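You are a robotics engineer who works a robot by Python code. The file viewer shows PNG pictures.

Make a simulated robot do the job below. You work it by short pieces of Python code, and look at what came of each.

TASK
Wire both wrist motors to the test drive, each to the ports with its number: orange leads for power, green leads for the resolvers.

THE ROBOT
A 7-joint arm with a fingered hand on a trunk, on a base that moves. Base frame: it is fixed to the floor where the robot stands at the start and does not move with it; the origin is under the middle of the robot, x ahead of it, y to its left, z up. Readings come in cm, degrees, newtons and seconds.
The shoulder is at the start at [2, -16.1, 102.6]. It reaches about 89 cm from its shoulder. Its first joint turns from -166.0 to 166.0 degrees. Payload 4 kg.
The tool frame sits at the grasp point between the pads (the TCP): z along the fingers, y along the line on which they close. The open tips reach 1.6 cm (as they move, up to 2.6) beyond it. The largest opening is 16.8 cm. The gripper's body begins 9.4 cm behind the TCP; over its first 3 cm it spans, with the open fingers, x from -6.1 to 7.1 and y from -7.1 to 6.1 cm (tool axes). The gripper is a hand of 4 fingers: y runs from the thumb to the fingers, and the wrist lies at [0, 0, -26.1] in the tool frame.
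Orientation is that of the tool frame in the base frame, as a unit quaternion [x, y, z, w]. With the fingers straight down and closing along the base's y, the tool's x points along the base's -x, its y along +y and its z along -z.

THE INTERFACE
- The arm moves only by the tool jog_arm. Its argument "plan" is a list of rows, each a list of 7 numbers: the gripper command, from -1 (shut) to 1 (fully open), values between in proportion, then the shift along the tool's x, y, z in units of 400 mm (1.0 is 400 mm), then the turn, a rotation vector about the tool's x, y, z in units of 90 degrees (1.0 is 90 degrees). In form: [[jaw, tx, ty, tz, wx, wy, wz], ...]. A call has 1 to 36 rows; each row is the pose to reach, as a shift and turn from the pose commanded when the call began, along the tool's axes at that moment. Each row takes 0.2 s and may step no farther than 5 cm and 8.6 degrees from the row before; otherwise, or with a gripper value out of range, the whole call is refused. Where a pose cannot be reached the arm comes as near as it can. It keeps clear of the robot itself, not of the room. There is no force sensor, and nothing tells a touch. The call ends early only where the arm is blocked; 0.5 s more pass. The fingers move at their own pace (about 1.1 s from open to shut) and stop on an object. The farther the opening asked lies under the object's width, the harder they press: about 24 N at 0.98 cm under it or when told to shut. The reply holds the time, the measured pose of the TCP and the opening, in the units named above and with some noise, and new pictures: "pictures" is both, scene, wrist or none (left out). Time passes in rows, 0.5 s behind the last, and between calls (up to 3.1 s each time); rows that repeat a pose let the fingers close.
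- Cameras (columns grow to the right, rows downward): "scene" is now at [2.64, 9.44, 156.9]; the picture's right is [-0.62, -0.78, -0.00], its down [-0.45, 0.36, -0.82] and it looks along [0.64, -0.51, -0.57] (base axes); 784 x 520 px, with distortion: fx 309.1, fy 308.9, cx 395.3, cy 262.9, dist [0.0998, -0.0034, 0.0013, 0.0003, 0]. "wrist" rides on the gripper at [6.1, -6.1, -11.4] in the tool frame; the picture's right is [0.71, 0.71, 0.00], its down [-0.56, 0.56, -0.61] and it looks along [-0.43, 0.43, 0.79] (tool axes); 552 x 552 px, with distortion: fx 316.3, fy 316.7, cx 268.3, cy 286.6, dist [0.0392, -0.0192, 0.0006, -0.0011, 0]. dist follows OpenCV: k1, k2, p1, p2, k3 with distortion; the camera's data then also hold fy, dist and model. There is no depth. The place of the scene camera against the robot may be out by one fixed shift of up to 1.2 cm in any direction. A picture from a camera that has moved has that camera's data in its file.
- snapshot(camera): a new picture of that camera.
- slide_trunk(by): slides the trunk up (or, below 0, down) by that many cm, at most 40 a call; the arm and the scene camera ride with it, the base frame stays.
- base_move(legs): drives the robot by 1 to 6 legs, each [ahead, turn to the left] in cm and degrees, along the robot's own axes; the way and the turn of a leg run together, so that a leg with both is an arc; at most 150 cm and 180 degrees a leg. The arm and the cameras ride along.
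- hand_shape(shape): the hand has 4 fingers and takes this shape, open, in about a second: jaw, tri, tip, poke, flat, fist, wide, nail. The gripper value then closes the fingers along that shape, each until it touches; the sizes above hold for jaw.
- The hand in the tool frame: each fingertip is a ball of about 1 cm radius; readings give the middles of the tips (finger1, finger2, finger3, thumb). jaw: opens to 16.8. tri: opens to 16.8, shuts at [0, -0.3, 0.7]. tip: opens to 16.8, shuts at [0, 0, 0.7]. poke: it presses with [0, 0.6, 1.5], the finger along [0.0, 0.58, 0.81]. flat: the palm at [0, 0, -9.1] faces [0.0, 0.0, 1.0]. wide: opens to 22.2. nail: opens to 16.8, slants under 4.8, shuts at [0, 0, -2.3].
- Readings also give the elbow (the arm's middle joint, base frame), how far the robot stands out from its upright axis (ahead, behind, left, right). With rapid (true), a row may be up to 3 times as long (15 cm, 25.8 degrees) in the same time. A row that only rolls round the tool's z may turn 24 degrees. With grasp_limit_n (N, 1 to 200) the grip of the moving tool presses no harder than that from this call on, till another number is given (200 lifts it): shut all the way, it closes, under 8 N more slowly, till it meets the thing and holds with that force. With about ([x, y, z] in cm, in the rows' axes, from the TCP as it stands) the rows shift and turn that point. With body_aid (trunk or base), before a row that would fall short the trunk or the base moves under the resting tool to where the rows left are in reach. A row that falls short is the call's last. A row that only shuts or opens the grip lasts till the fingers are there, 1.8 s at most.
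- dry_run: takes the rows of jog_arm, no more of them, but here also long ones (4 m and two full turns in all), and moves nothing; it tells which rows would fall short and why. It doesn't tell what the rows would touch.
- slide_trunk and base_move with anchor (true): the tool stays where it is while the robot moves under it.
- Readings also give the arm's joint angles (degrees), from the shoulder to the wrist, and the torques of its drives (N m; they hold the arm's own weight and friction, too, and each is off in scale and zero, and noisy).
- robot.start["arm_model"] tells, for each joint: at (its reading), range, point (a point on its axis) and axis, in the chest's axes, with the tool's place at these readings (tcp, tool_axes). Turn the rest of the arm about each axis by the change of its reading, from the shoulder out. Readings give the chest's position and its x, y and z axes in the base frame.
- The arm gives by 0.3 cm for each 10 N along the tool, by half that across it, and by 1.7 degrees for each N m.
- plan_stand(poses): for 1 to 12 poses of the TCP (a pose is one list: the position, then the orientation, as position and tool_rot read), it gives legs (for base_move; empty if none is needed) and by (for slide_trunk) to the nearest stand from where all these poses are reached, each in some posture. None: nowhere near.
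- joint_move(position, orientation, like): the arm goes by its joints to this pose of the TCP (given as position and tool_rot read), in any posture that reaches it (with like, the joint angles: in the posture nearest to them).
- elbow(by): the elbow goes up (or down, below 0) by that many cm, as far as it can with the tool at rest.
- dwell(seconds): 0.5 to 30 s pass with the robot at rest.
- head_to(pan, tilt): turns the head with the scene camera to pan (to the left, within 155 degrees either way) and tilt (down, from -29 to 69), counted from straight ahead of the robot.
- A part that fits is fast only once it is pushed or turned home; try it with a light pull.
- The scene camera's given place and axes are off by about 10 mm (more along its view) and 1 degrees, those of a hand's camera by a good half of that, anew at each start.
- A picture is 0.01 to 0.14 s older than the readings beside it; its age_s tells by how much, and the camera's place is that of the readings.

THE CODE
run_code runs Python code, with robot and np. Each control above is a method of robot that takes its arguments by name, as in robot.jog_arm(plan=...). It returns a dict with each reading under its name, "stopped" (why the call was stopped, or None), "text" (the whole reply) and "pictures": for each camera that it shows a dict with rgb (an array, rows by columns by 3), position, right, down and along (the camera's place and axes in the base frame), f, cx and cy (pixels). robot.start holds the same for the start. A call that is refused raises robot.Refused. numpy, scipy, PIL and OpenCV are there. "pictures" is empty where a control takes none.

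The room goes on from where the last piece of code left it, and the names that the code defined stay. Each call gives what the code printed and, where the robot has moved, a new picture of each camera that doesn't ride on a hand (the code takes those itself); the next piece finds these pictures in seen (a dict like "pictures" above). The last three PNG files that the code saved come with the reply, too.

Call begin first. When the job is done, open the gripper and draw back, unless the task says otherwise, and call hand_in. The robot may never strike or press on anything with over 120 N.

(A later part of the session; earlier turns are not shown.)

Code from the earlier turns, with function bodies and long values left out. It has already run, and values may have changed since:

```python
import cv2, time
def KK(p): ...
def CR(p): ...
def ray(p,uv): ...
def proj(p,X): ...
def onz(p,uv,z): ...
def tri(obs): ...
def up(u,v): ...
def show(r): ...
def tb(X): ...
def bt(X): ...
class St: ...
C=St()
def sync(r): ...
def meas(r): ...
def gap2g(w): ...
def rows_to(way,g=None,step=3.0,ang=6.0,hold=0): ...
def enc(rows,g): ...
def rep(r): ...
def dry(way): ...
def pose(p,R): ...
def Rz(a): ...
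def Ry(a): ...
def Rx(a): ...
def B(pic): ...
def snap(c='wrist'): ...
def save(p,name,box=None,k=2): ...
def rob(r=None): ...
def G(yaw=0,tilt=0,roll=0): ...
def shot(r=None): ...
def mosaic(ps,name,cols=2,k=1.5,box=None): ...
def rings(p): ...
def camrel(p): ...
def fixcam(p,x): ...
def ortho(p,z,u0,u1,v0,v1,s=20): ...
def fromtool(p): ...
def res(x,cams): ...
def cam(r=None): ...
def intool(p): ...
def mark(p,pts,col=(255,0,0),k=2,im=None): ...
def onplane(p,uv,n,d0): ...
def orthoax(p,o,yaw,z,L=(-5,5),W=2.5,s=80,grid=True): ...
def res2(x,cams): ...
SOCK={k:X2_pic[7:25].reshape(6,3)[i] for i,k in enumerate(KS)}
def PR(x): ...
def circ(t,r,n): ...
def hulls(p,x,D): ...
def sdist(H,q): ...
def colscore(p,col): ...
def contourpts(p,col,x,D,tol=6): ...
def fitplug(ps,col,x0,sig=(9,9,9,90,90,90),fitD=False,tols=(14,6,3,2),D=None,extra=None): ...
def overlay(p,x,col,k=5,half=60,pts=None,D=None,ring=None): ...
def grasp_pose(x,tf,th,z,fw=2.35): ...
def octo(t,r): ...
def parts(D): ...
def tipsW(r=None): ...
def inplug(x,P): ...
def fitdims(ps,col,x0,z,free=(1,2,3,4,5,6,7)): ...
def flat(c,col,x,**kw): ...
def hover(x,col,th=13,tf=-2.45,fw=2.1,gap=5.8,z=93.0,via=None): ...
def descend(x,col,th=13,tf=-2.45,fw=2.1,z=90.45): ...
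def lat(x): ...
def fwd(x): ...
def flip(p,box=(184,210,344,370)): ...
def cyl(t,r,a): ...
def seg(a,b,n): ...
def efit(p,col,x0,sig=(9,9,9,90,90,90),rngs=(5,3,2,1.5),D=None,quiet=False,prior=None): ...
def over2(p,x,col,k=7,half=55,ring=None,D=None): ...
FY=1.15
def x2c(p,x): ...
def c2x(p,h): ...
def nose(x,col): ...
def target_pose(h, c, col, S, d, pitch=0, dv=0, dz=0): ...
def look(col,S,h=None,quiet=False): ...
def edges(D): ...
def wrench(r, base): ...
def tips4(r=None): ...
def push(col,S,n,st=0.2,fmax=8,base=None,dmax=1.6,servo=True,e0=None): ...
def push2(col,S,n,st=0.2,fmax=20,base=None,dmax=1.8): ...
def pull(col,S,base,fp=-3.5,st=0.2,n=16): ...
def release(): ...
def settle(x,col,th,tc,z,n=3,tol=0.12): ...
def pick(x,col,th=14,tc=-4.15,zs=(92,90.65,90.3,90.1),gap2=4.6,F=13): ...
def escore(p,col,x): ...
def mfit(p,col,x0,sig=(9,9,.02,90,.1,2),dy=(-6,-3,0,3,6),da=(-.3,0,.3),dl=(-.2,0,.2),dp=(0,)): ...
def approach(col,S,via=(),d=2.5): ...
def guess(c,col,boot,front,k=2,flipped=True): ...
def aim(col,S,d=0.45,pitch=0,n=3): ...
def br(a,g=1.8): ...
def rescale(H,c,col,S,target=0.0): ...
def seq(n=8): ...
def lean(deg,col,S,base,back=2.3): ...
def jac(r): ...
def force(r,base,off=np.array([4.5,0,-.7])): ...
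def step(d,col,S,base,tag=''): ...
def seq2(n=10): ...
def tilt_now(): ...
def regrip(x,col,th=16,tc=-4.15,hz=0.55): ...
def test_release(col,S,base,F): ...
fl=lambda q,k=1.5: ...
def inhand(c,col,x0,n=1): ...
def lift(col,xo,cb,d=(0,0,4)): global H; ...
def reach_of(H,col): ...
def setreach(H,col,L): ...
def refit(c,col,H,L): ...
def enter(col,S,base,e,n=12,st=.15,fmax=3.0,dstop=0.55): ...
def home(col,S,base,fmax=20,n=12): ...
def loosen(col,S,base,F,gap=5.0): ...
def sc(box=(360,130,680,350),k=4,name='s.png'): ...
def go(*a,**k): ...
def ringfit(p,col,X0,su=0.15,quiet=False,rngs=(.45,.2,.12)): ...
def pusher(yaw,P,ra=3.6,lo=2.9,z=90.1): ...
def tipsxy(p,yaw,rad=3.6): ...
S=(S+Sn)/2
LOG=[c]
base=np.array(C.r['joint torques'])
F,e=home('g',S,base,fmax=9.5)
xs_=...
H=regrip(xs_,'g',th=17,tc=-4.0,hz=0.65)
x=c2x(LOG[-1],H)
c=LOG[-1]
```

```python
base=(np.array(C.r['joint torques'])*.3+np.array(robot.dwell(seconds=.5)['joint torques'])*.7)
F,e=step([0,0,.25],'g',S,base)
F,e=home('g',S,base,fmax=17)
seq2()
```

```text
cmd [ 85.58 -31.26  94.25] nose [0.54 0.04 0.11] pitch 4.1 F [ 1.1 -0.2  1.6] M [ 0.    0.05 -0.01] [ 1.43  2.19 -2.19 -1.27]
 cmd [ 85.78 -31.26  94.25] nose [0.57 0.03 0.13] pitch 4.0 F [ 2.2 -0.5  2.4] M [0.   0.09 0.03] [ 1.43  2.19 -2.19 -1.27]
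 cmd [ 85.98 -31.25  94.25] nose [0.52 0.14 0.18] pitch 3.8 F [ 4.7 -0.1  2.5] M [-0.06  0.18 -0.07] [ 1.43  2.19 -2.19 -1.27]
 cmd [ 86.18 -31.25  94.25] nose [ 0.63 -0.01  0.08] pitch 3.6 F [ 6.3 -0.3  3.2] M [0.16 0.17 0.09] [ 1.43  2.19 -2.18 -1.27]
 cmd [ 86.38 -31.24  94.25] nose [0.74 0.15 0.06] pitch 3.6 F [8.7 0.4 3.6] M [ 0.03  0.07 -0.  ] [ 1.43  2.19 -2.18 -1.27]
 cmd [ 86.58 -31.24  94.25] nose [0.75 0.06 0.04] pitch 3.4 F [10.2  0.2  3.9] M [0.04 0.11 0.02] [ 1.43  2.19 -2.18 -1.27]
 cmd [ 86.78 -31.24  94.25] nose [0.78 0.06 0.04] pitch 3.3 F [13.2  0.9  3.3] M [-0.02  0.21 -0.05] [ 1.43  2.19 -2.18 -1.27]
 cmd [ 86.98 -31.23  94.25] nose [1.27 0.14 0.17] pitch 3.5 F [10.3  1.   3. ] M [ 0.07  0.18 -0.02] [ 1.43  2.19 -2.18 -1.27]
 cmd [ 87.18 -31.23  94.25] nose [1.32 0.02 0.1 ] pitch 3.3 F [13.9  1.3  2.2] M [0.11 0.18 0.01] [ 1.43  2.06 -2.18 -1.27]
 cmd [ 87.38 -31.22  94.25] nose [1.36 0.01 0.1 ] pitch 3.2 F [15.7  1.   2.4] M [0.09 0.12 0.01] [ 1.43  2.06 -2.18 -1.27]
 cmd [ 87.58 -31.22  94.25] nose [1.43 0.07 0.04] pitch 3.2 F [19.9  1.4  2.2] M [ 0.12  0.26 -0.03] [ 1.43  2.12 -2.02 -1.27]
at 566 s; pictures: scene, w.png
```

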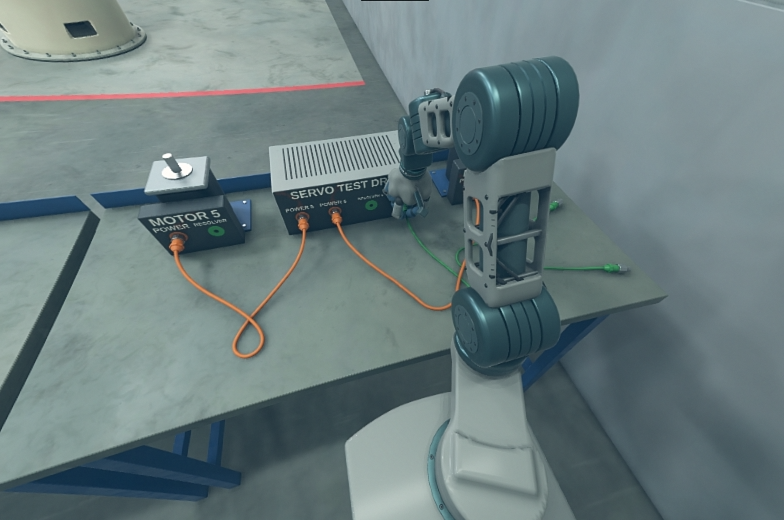

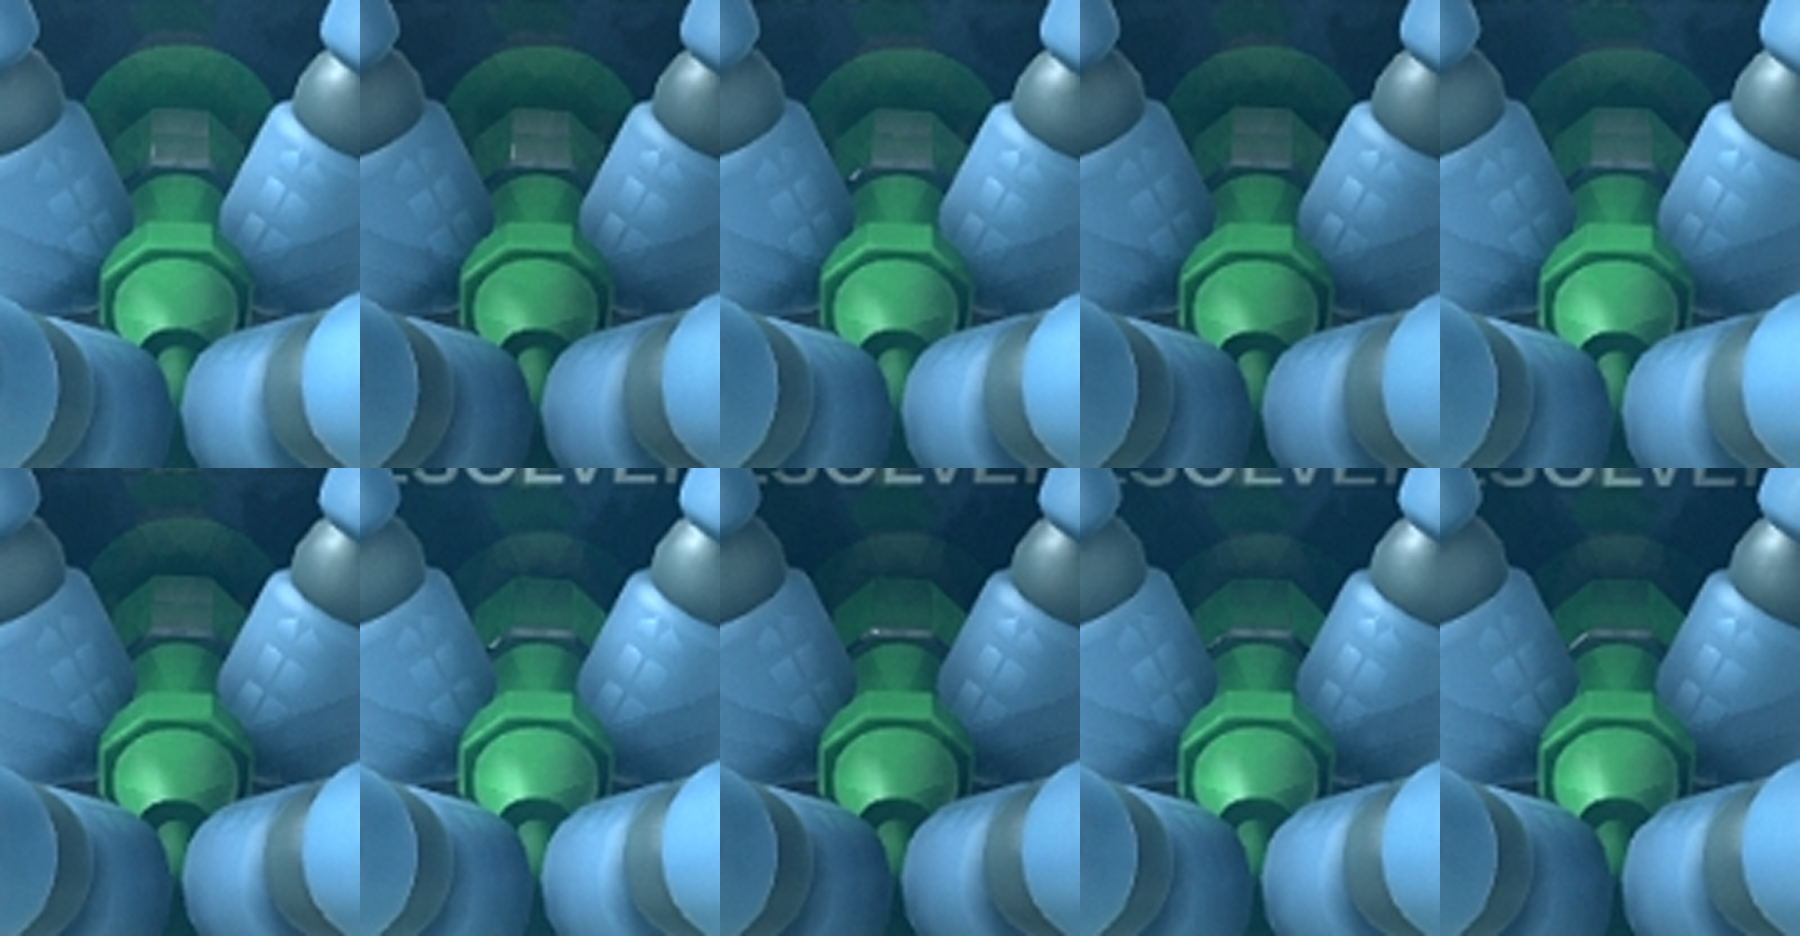

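```python
test_release('g',S,base,F)
r=go(way=[([78,-36,104],G(0,12)),([68,-58,108],G(-30,8))],step=2.5,ang=5,hold=2)
c=cam();save(c['rgb'][::-1,::-1].copy(),'w2.png')
```

```text
cmd [ 86.53 -31.24  94.25] nose [1.43 0.12 0.19] pitch 4.1 F [3.  1.4 0.3] M [ 0.14  0.05 -0.01] [ 1.43  2.15 -2.1  -1.27]
 cmd [ 86.33 -31.25  94.25] nose [1.35 0.04 0.29] pitch 4.3 F [0.1 0.5 0.4] M [ 0.09 -0.02 -0.05] [ 1.43  2.2  -2.1  -1.27]
 cmd [ 86.13 -31.25  94.25] nose [ 1.33 -0.04  0.27] pitch 4.4 F [-3.8  0.8 -0. ] M [ 0.06 -0.07 -0.05] [ 1.43  2.2  -2.1  -1.27]
 cmd [ 86.87 -31.24  94.25] nose [1.33 0.06 0.22] pitch 3.7 F [ 5.9  1.1 -0.2] M [ 0.07  0.15 -0.08] [ 1.43  2.13 -2.1  -1.27]
 cmd [ 86.56 -31.24  94.25] nose [1.28 0.05 0.24] pitch 4.0 F [ 1.5  1.4 -0.2] M [ 0.13 -0.05 -0.01] [ 1.43  2.13 -2.1  -1.27]
held True
t 572 p [ 84.88 -31.14  99.26] err [0.12 0.13 0.01] aerr [ 0.04  0.01 -0.11] gap 5.3 J [23, -26, 9, 112, 1, 42, -43] 
t 575 p [ 68.12 -57.75 107.83] err [ 0.12  0.25 -0.17] aerr [ 0.05 -0.19  0.06] gap 5.3 J [47, -12, -3, 106, -2, 69, -47]
at 575 s; pictures: scene, w.png, w2.png
```

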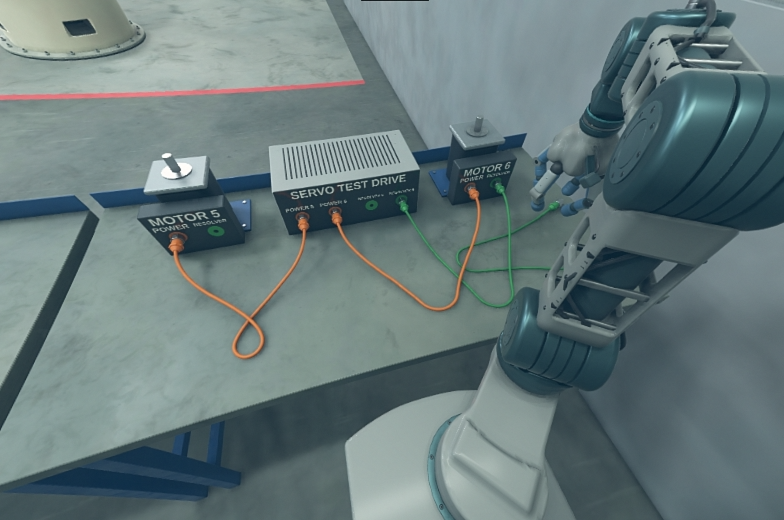

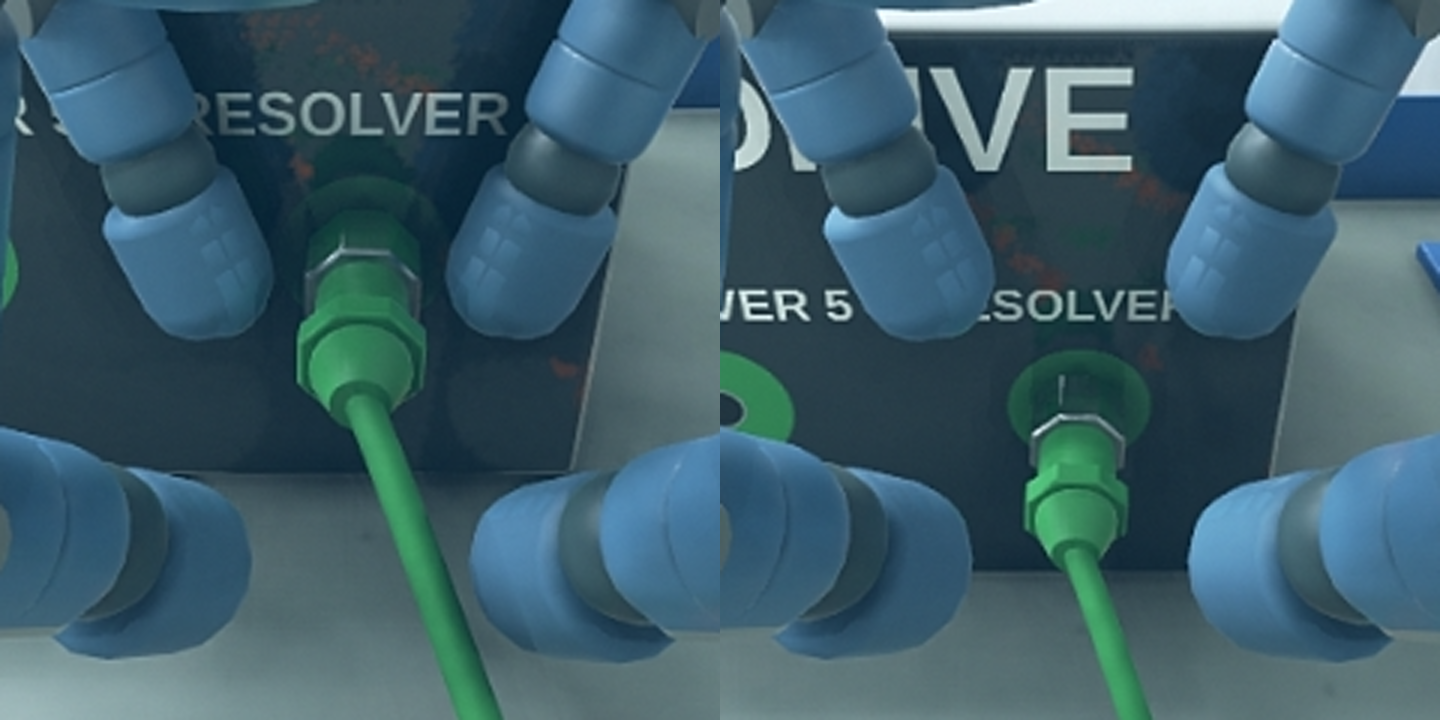

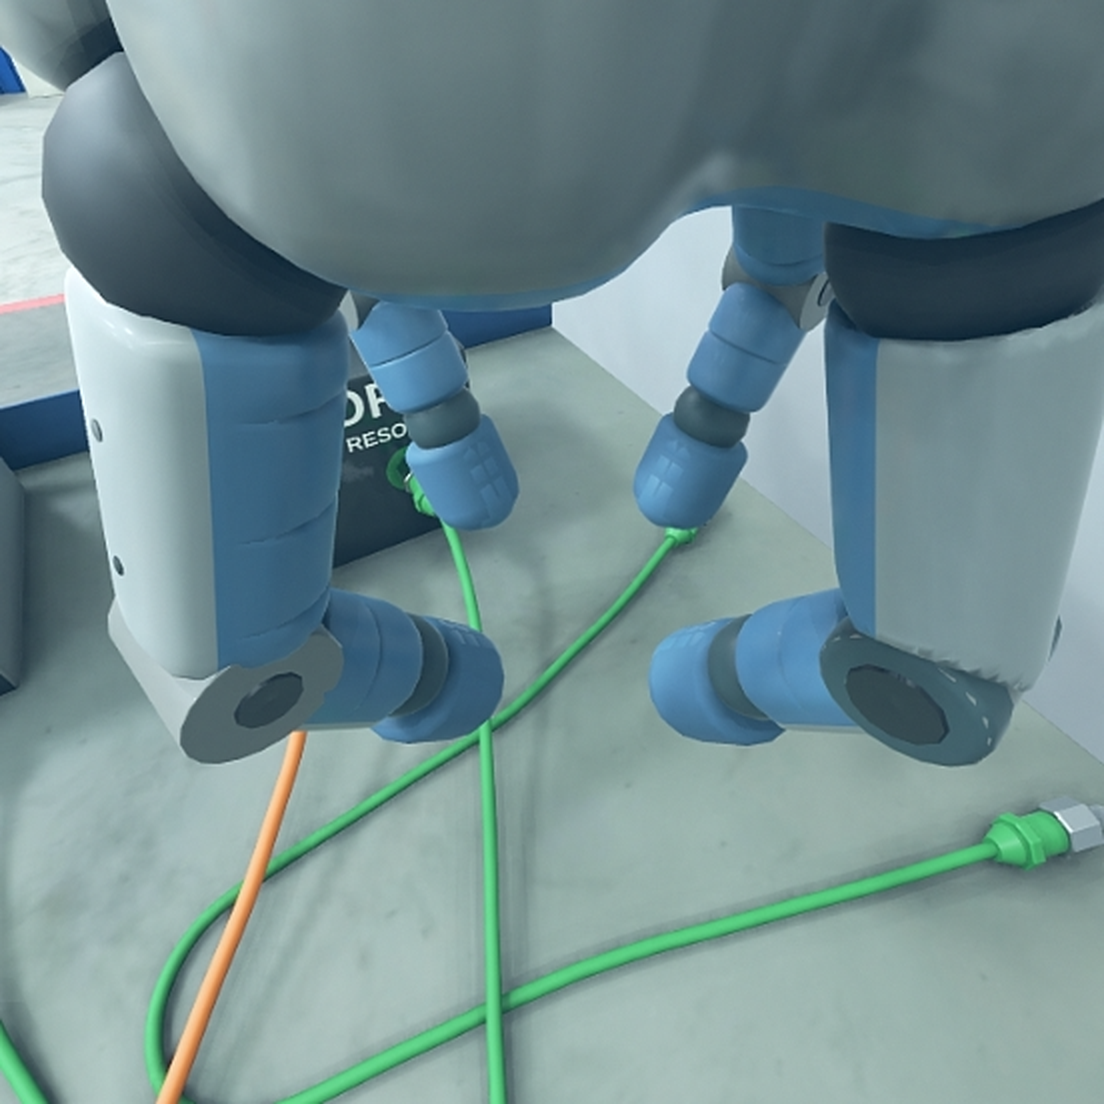

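```python
x=flat(c,'g',guess(c,'g',(988,848),(1092,820)));print(x)
for q in [(672,538),(490,728),(160,1030),(500,1010)]: print(onz(c,fl(q,2),88.4))
print(C.r['chest position'] if 'chest position' in C.r else [k for k in C.r])
p,R=grasp_pose(x,-4.6,9,94,0)
r=go(way=[(p+[1,2,7],G(x[3]*.8,9)),(p,R)],step=2,ang=6,hold=2);c=cam();save(c['rgb'][::-1,::-1].copy(),'w.png')
```

```text
len 5.359208056732599
fit [  57.91  -78.37   89.05 -105.59    0.     -0.04] n [95] rms px 0.47 
[  57.91  -78.37   89.05 -105.59    0.     -0.04]
[ 82.12 -73.98  88.4 ]
[ 75.5  -57.35  88.4 ]
[ 70.53 -41.56  88.4 ]
[ 64.74 -52.79  88.4 ]
[13.18, -31.73, 110.29]
t 579 p [ 59.16 -73.76  94.02] err [0.02 0.18 0.02] aerr [ 0.   -0.27 -0.07] gap 5.3 J [50, 2, 20, 106, 10, 48, 0]
at 579 s; pictures: scene, w.png
```

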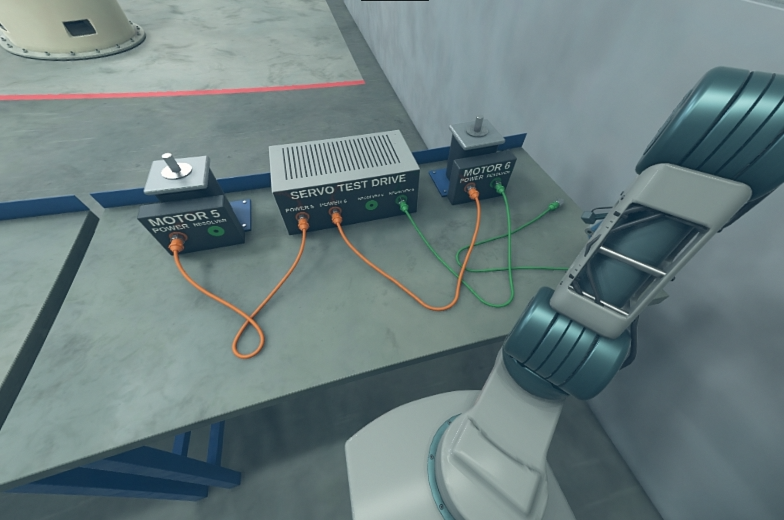

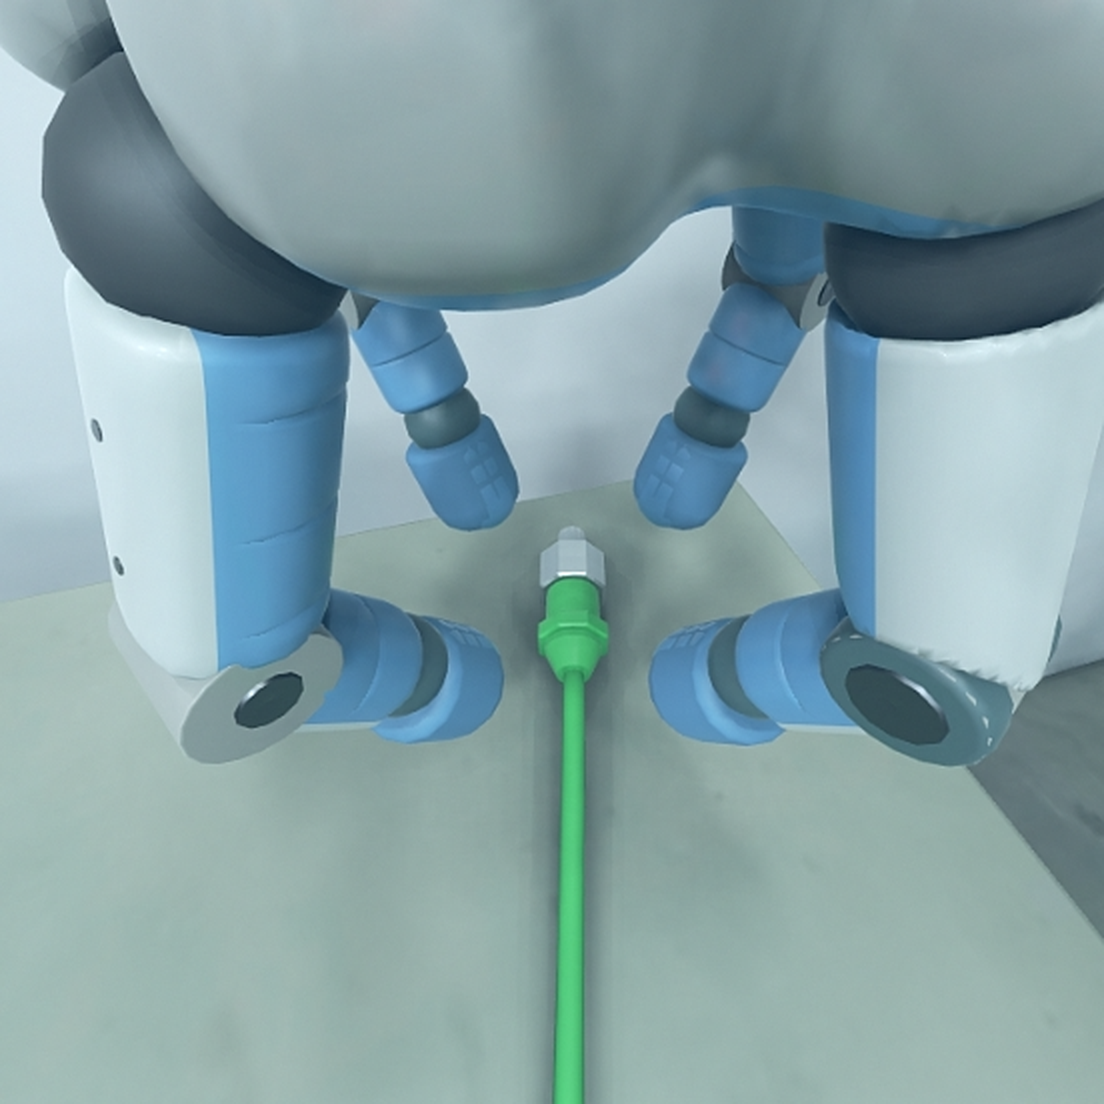

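```python
x=flat(c,'g',guess(c,'g',(573,672),(572,553)));x=mfit(c,'g',x)
xo,co,ca,cb=pick(x,'g',th=9,tc=-4.1,zs=(91.6,90.45,90.05,89.8),gap2=4.2,F=12)
lift('g',xo,cb)
```

```text
len 4.826184614106252
fit [  57.95  -78.24   89.05 -105.24   -0.      0.01] n [118] rms px 0.41 
mfit [  57.95  -78.21   89.05 -104.54   -0.     -0.19] score [2274, 2274, 2259, 1971, 2308, 2270]
fit [  57.96  -78.24   89.05 -105.12    0.     -0.19] n [128] rms px 0.35 
  tcp in plug [-4.35  0.02  2.39] [-0.55, -0.31, -14.99, -5.95, 0.25, -0.1, 0.05]
fit [  57.92  -78.07   89.05 -105.46    0.     -0.21] n [131] rms px 0.44 
  tcp in plug [-4.03  0.08  1.31] [-0.07, 0.05, -15.09, -5.35, 0.19, -0.17, -0.01]
efit [  57.92  -78.01   89.04 -105.23   -0.01   -0.84] 89 rms 0.50
[ 1.33  2.14 -2.29 -1.52] [0.08, 0.19, -12.1, -4.58, 0.45, -0.44, 0.01]
t 584 p [ 59.05 -74.14  89.98] err [0.09 0.29 0.18] aerr [ 0.01 -0.48  0.17] gap 1.49 J [51, 2, 25, 108, 9, 41, 0] 
[[1.33, 0.0, 0.72], [-0.01, 2.14, 0.7], [-2.19, -0.06, 0.6], [0.04, -1.52, 0.74]]
mfit [  57.89  -78.09   89.04 -105.53   -0.01    0.29] score [1883, 1851, 1883, 1524, 1294, 1884]
[[-4.94  0.99  0.09]
 [-2.52  1.58  0.49]
 [-2.52 -1.52  0.56]
 [-5.08 -1.    0.03]]
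t 586 p [ 59.05 -74.26  93.89] err [0.09 0.17 0.09] aerr [ 0.01 -0.48  0.17] gap 1.48 J [51, 3, 21, 106, 10, 47, -1] 
[[1.33, 0.0, 0.72], [-0.01, 2.14, 0.7], [-2.19, -0.06, 0.6], [0.04, -1.52, 0.74]]
mfit [  57.87  -78.2    92.89 -105.64   -0.52    0.64] score [1610, 1582, 1582, 1474, 1606, 1608]
at 586 s; pictures: scene, w.png
```

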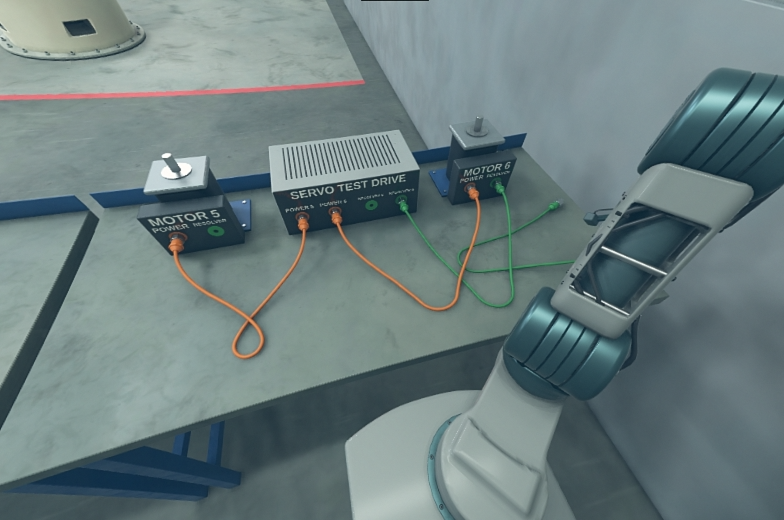

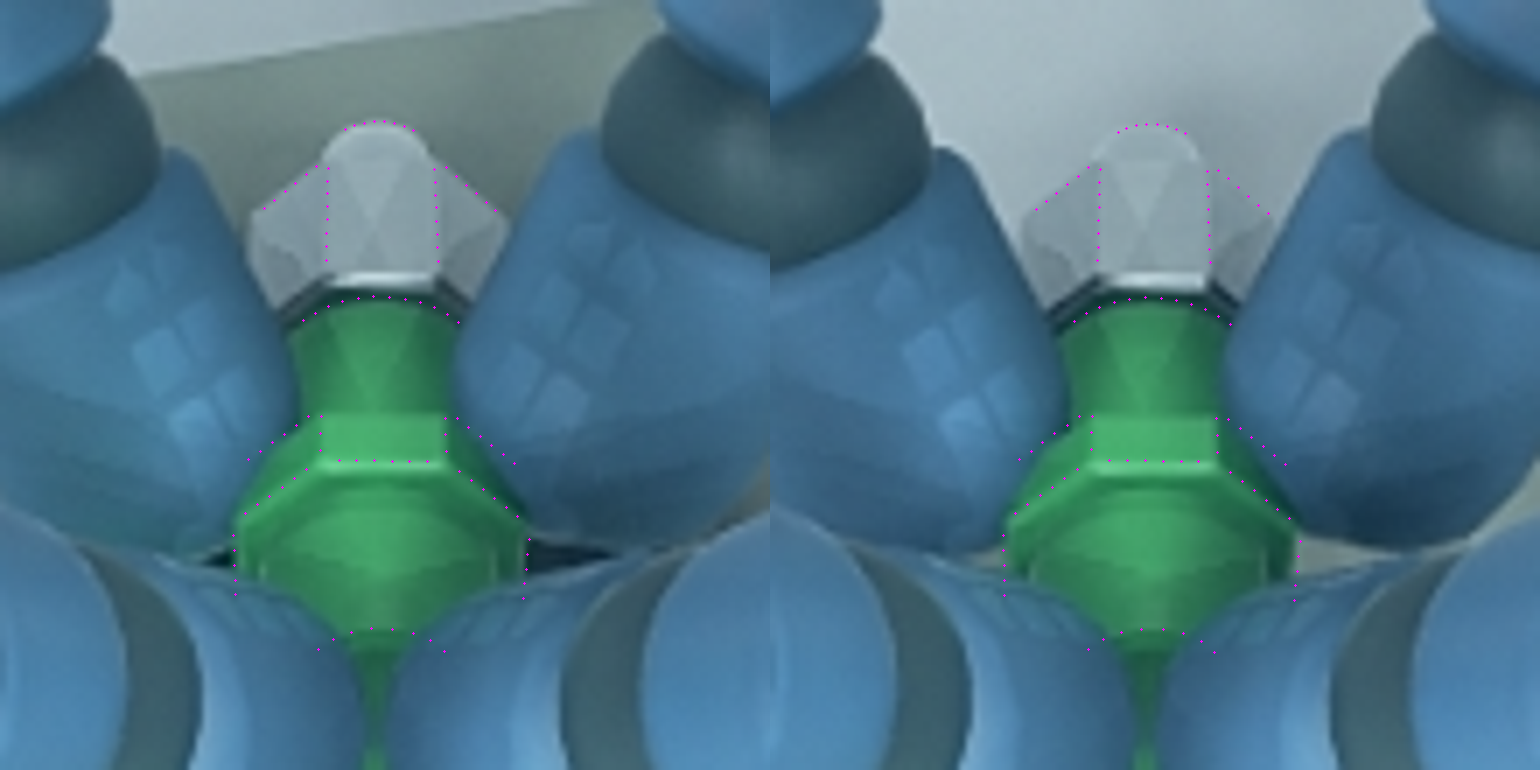

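```python
H0=H
W=[([60,-82,98],G(-102,22)),([62,-88,108],G(-97,42)),([64,-89,120],G(-92,54)),([66,-88,132],G(-88,64))]
dry(W)
r=go(way=W[:2],step=1.5,ang=4,hold=1);c=cam();print(tips4())
save(c['rgb'][::-1,::-1].copy(),'w.png')
```

```text
every row is in reach
fingertips at the last pose, as now bent (base frame): [[38.4, -103.7, 130.8], [38.6, -104.9, 133.0], [35.6, -104.1, 133.1], [36.4, -103.2, 130.7]]
t 589 p [ 62.17 -87.81 107.91] err [ 0.17  0.19 -0.09] aerr [ 0.07 -0.25 -0.43] gap 1.47 J [46, -1, 23, 86, 39, 34, -26] 
[ 1.33  2.14 -2.19 -1.52]
at 589 s; pictures: scene, w.png
```

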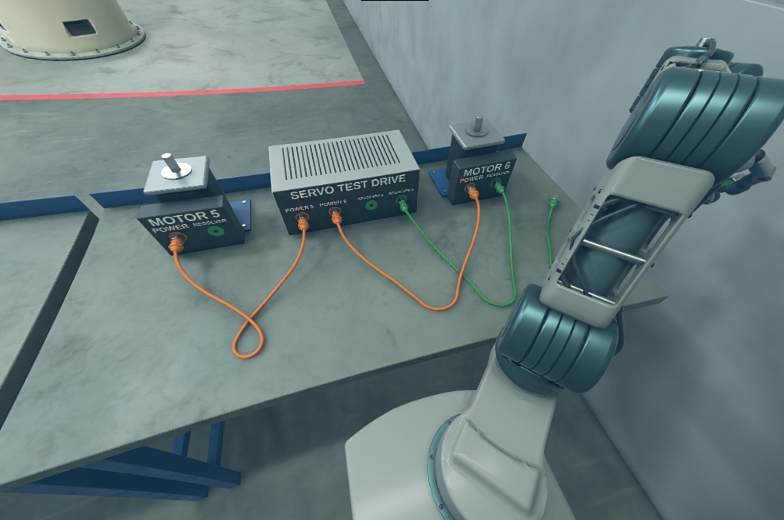

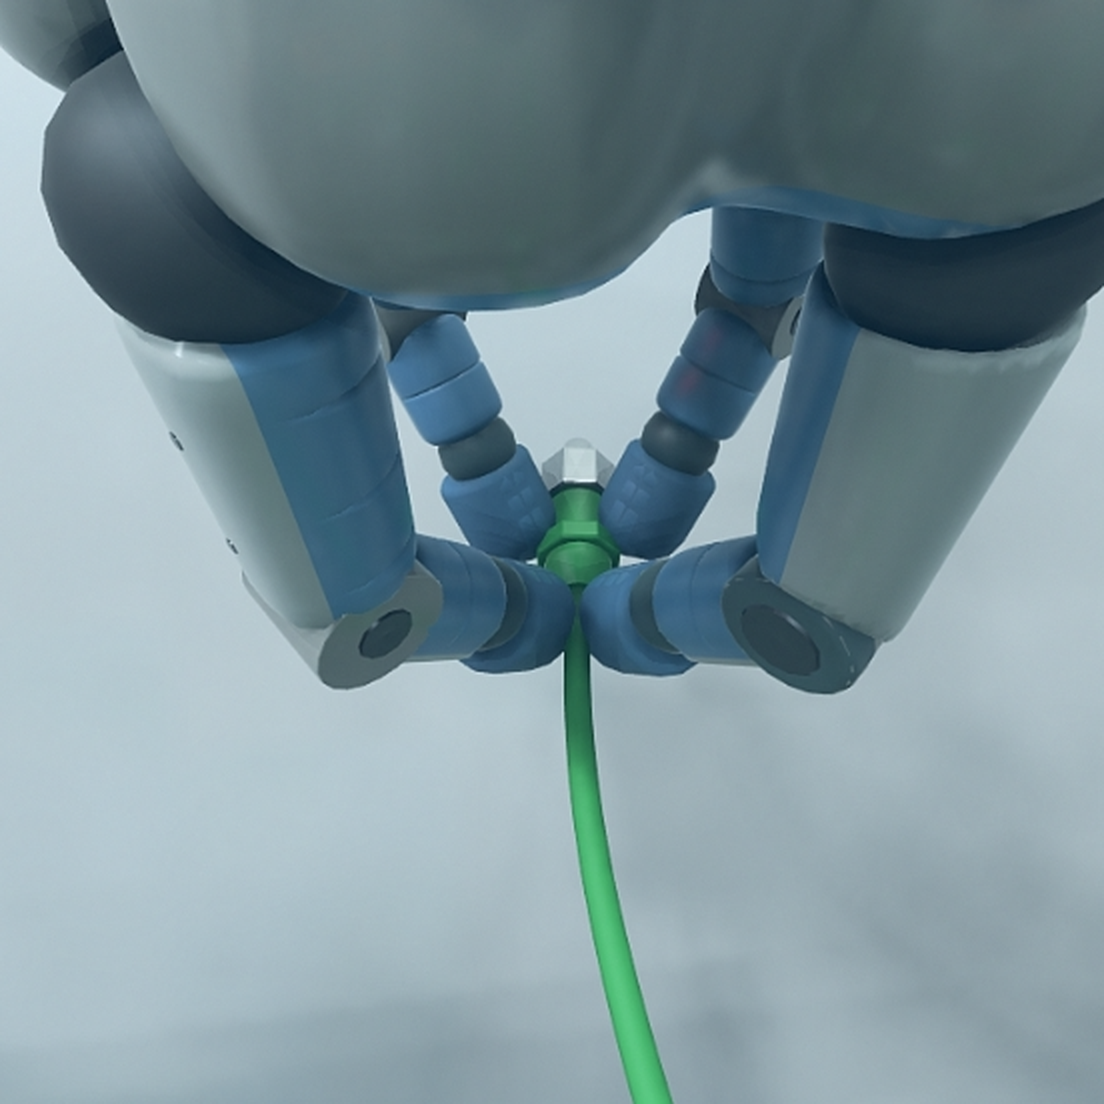

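```python
W=[([64,-84,120],G(-88,50)),([66,-65,126],G(-55,38)),([68,-44,123],G(-15,28)),([72,-28,112],G(0,16))]
dry(W)
r=go(way=W[:3],step=2,ang=4,hold=1);c=cam();print(tips4())
save(c['rgb'][::-1,::-1].copy(),'w.png')
```

```text
every row is in reach
fingertips at the last pose, as now bent (base frame): [[60.4, -46.5, 111.0], [62.8, -46.8, 111.7], [62.0, -49.7, 111.8], [59.7, -48.5, 111.0]]
t 596 p [ 68.06 -43.87 122.9 ] err [ 0.06  0.13 -0.1 ] aerr [-0.13  0.09 -0.06] gap 1.47 J [36, -32, -31, 105, 24, 78, -59] 
[ 1.33  2.14 -2.19 -1.35]
at 596 s; pictures: scene, w.png
```

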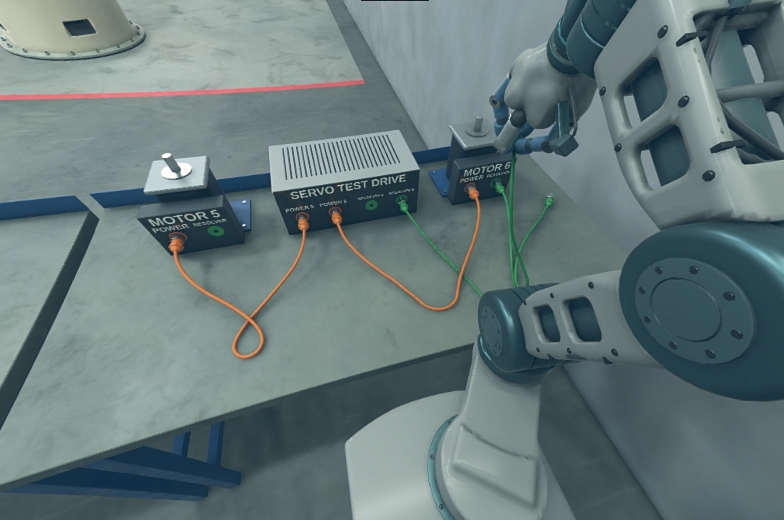

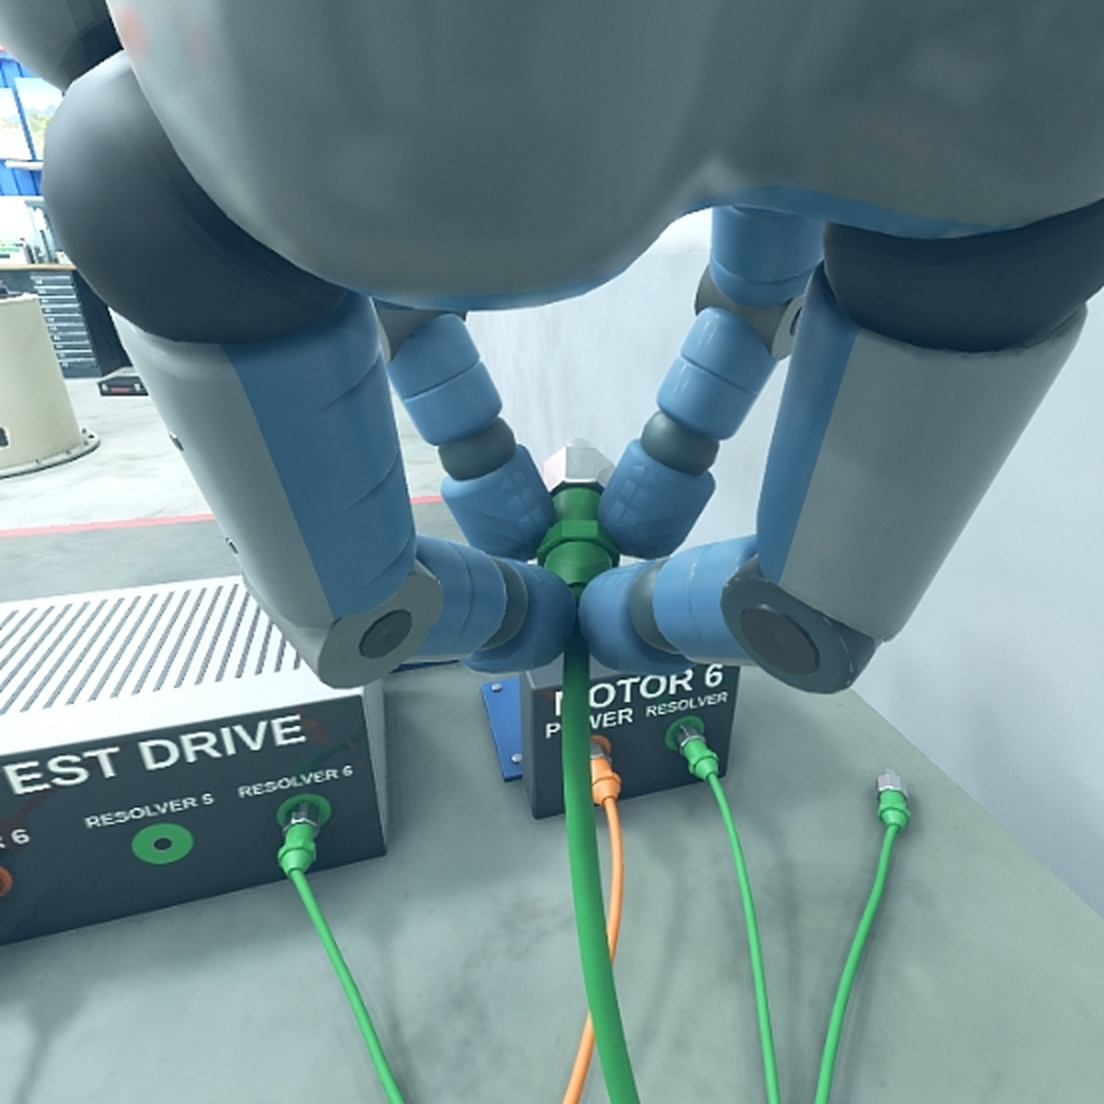

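```python
r=go(way=[([70,-28,114],G(0,18)),([74,-23,102],G(1,11))],step=2,ang=4,hold=1);c=cam();print(tips4())
H=refit(c,'g',H,5.25)
S=np.array(SOCK['dr5'],float);c,x,Sn,e=approach('g',S)
H=refit(c,'g',H,5.25);S=Sn*.6+S*.4
mosaic([over2(c,c2x(c,H),'g',ring=Sn),cv2.resize(c['rgb'][::-1,::-1],(770,770))],'w.png',k=1)
```

```text
t 600 p [ 74.18 -22.77 101.93] err [ 0.18  0.23 -0.07] aerr [0.13 0.06 0.05] gap 1.45 J [18, -38, -9, 124, 6, 54, -31] 
[ 1.33  2.14 -2.19 -1.35]
in hand [ 78.1  -22.84 101.3   -0.08   3.68   1.66] dist 18.483471098851826
t 602 p [ 82.92 -22.93  94.84] err [ 0.19  0.14 -0.05] aerr [-0.09 -0.28  0.01] gap 1.45 J [16, -30, 17, 108, 2, 47, -36] 
nose-port [-2.09 -0.12 -0.14] yaw/pitch [1.3  0.38] tips [ 1.33  2.14 -2.19 -1.35] tq [-0.21, -0.66, -13.89, -6.02, 0.18, -0.25, 0.04]
in hand [ 86.85 -22.82  93.78   1.83   0.51   1.34] dist 18.4847516183643
at 602 s; pictures: scene, w.png
```

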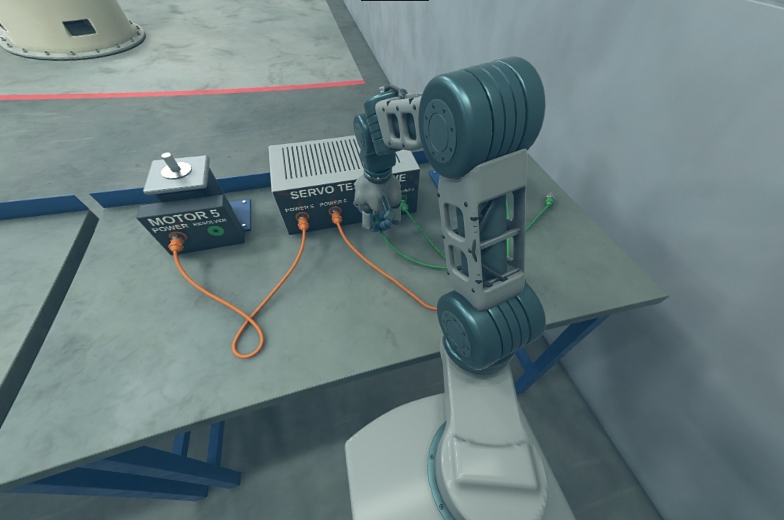

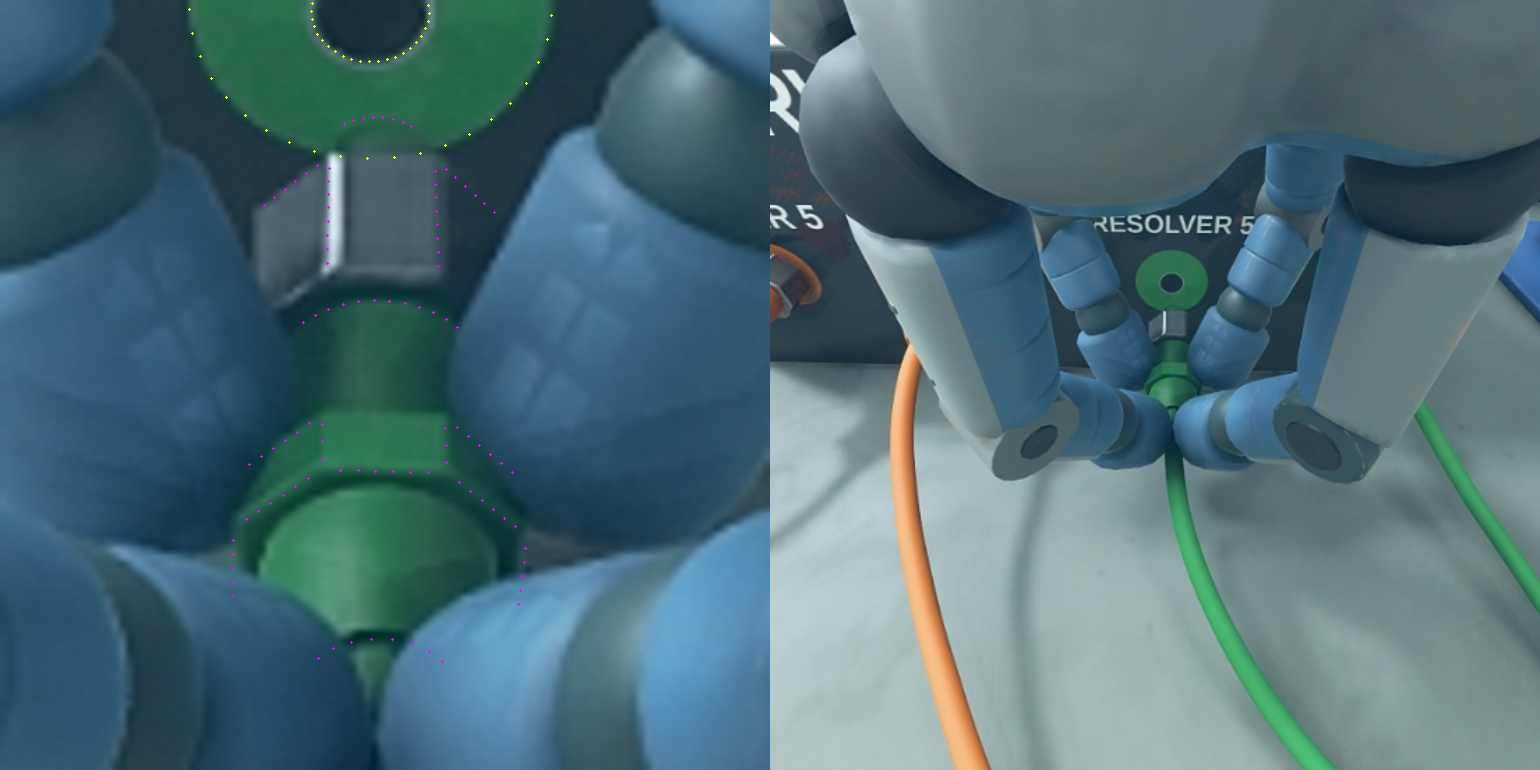

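```python
c,x,Sn,e=aim('g',S,pitch=0.8);S=(S+Sn)/2;print(S,e,tilt_now())
LOG=[c];base=np.array(C.r['joint torques'])
F,e=enter('g',S,base,e,dstop=.45);seq()
```

```text
nose-port [-0.62 -0.05  0.05] yaw/pitch [1.39 0.54] tips [ 1.33  2.14 -2.19 -1.35] tq [-0.17, -0.52, -14.83, -6.04, 0.16, -0.24, 0.05]
nose-port [-0.62 -0.05  0.05] yaw/pitch [1.39 0.54] tips [ 1.33  2.14 -2.19 -1.35] tq [-0.17, -0.52, -14.83, -6.04, 0.16, -0.24, 0.05]
[ 90.34 -22.7   93.9 ] [-0.62 -0.05  0.05] 7.568348800933557
0 cmd [ 84.5  -22.88  94.98] nose [-0.45  0.08  0.07] pitch 0.5 F [0.2 0.  0.2] M [0.06 0.05 0.04] [ 1.33  2.14 -2.19 -1.35]
    by ring [-0.46  0.01  0.01]
1 cmd [ 84.65 -22.88  94.98] nose [-0.28 -0.04  0.  ] pitch 0.5 F [0.9 0.3 0.4] M [-0.03  0.2   0.01] [ 1.43  2.14 -2.19 -1.51]
    by ring [-0.28 -0.02  0.09]
2 cmd [ 84.8  -22.86  94.93] nose [-0.04  0.02 -0.14] pitch 0.5 F [0.3 0.1 0.8] M [-0.05  0.2   0.01] [ 1.29  2.14 -2.19 -1.51]
3 cmd [ 84.95 -22.86  94.93] nose [0.04 0.05 0.02] pitch 0.5 F [0.2 0.  1.1] M [0.09 0.2  0.04] [ 1.29  2.14 -2.19 -1.51]
4 cmd [ 85.1  -22.86  94.93] nose [ 0.13 -0.05  0.16] pitch 0.5 F [ 2.3 -0.6  1.1] M [-0.09  0.24 -0.05] [ 1.29  2.14 -2.19 -1.51]
5 cmd [ 85.25 -22.86  94.93] nose [ 0.33 -0.13 -0.07] pitch 0.4 F [ 3.2 -0.6  1.6] M [-0.02  0.17  0.02] [ 1.29  2.14 -2.19 -1.51]
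at 607 s; pictures: scene, w.png
```

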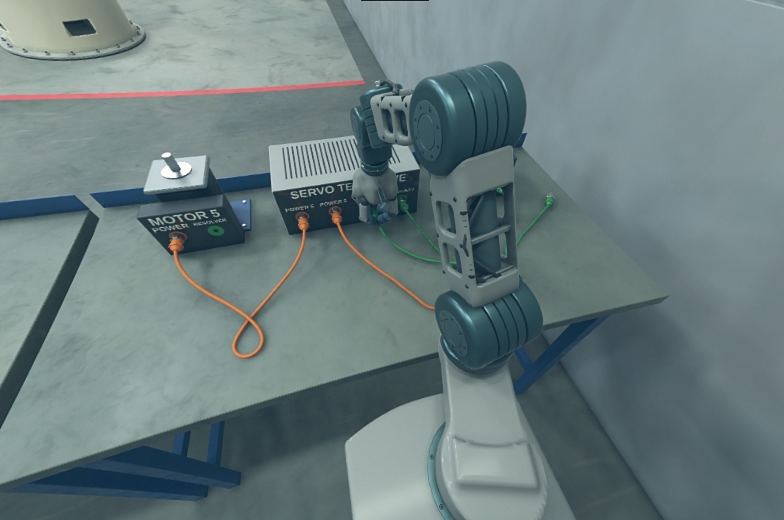

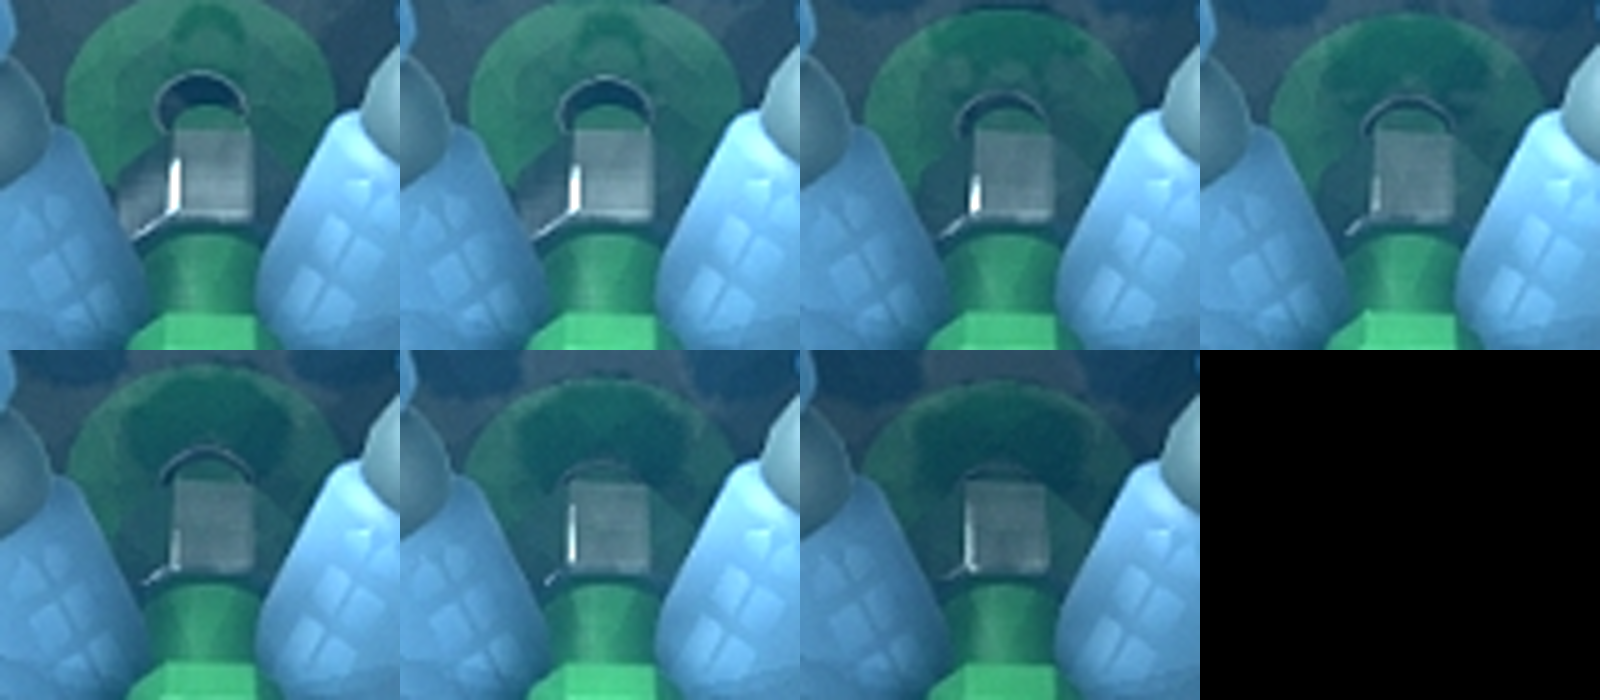

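```python
F,e=home('g',S,base,fmax=10.5);seq2(5)
```

```text
cmd [ 85.45 -22.85  94.93] nose [ 0.38 -0.15 -0.07] pitch 0.4 F [ 4.  -0.7  1.8] M [-0.01  0.2   0.01] [ 1.4   2.   -2.19 -1.51]
 cmd [ 85.65 -22.85  94.93] nose [ 0.64 -0.12  0.03] pitch 0.4 F [ 4.1 -0.8  1.7] M [-0.07  0.21  0.03] [ 1.4   2.   -2.19 -1.51]
 cmd [ 85.85 -22.84  94.93] nose [ 0.74 -0.13 -0.06] pitch 0.4 F [ 5.9 -0.5  2.2] M [-0.04  0.21  0.02] [ 1.4   2.   -2.19 -1.51]
 cmd [ 86.05 -22.84  94.93] nose [ 0.74 -0.13 -0.05] pitch 0.2 F [ 7.4 -0.4  2.5] M [-0.02  0.19  0.01] [ 1.4   2.   -2.19 -1.47]
 cmd [ 86.25 -22.84  94.93] nose [ 0.81 -0.01 -0.04] pitch 0.1 F [10.6 -0.8  1.8] M [-0.18  0.15  0.03] [ 1.4   2.   -2.19 -1.47]
at 609 s; pictures: scene, w.png
```

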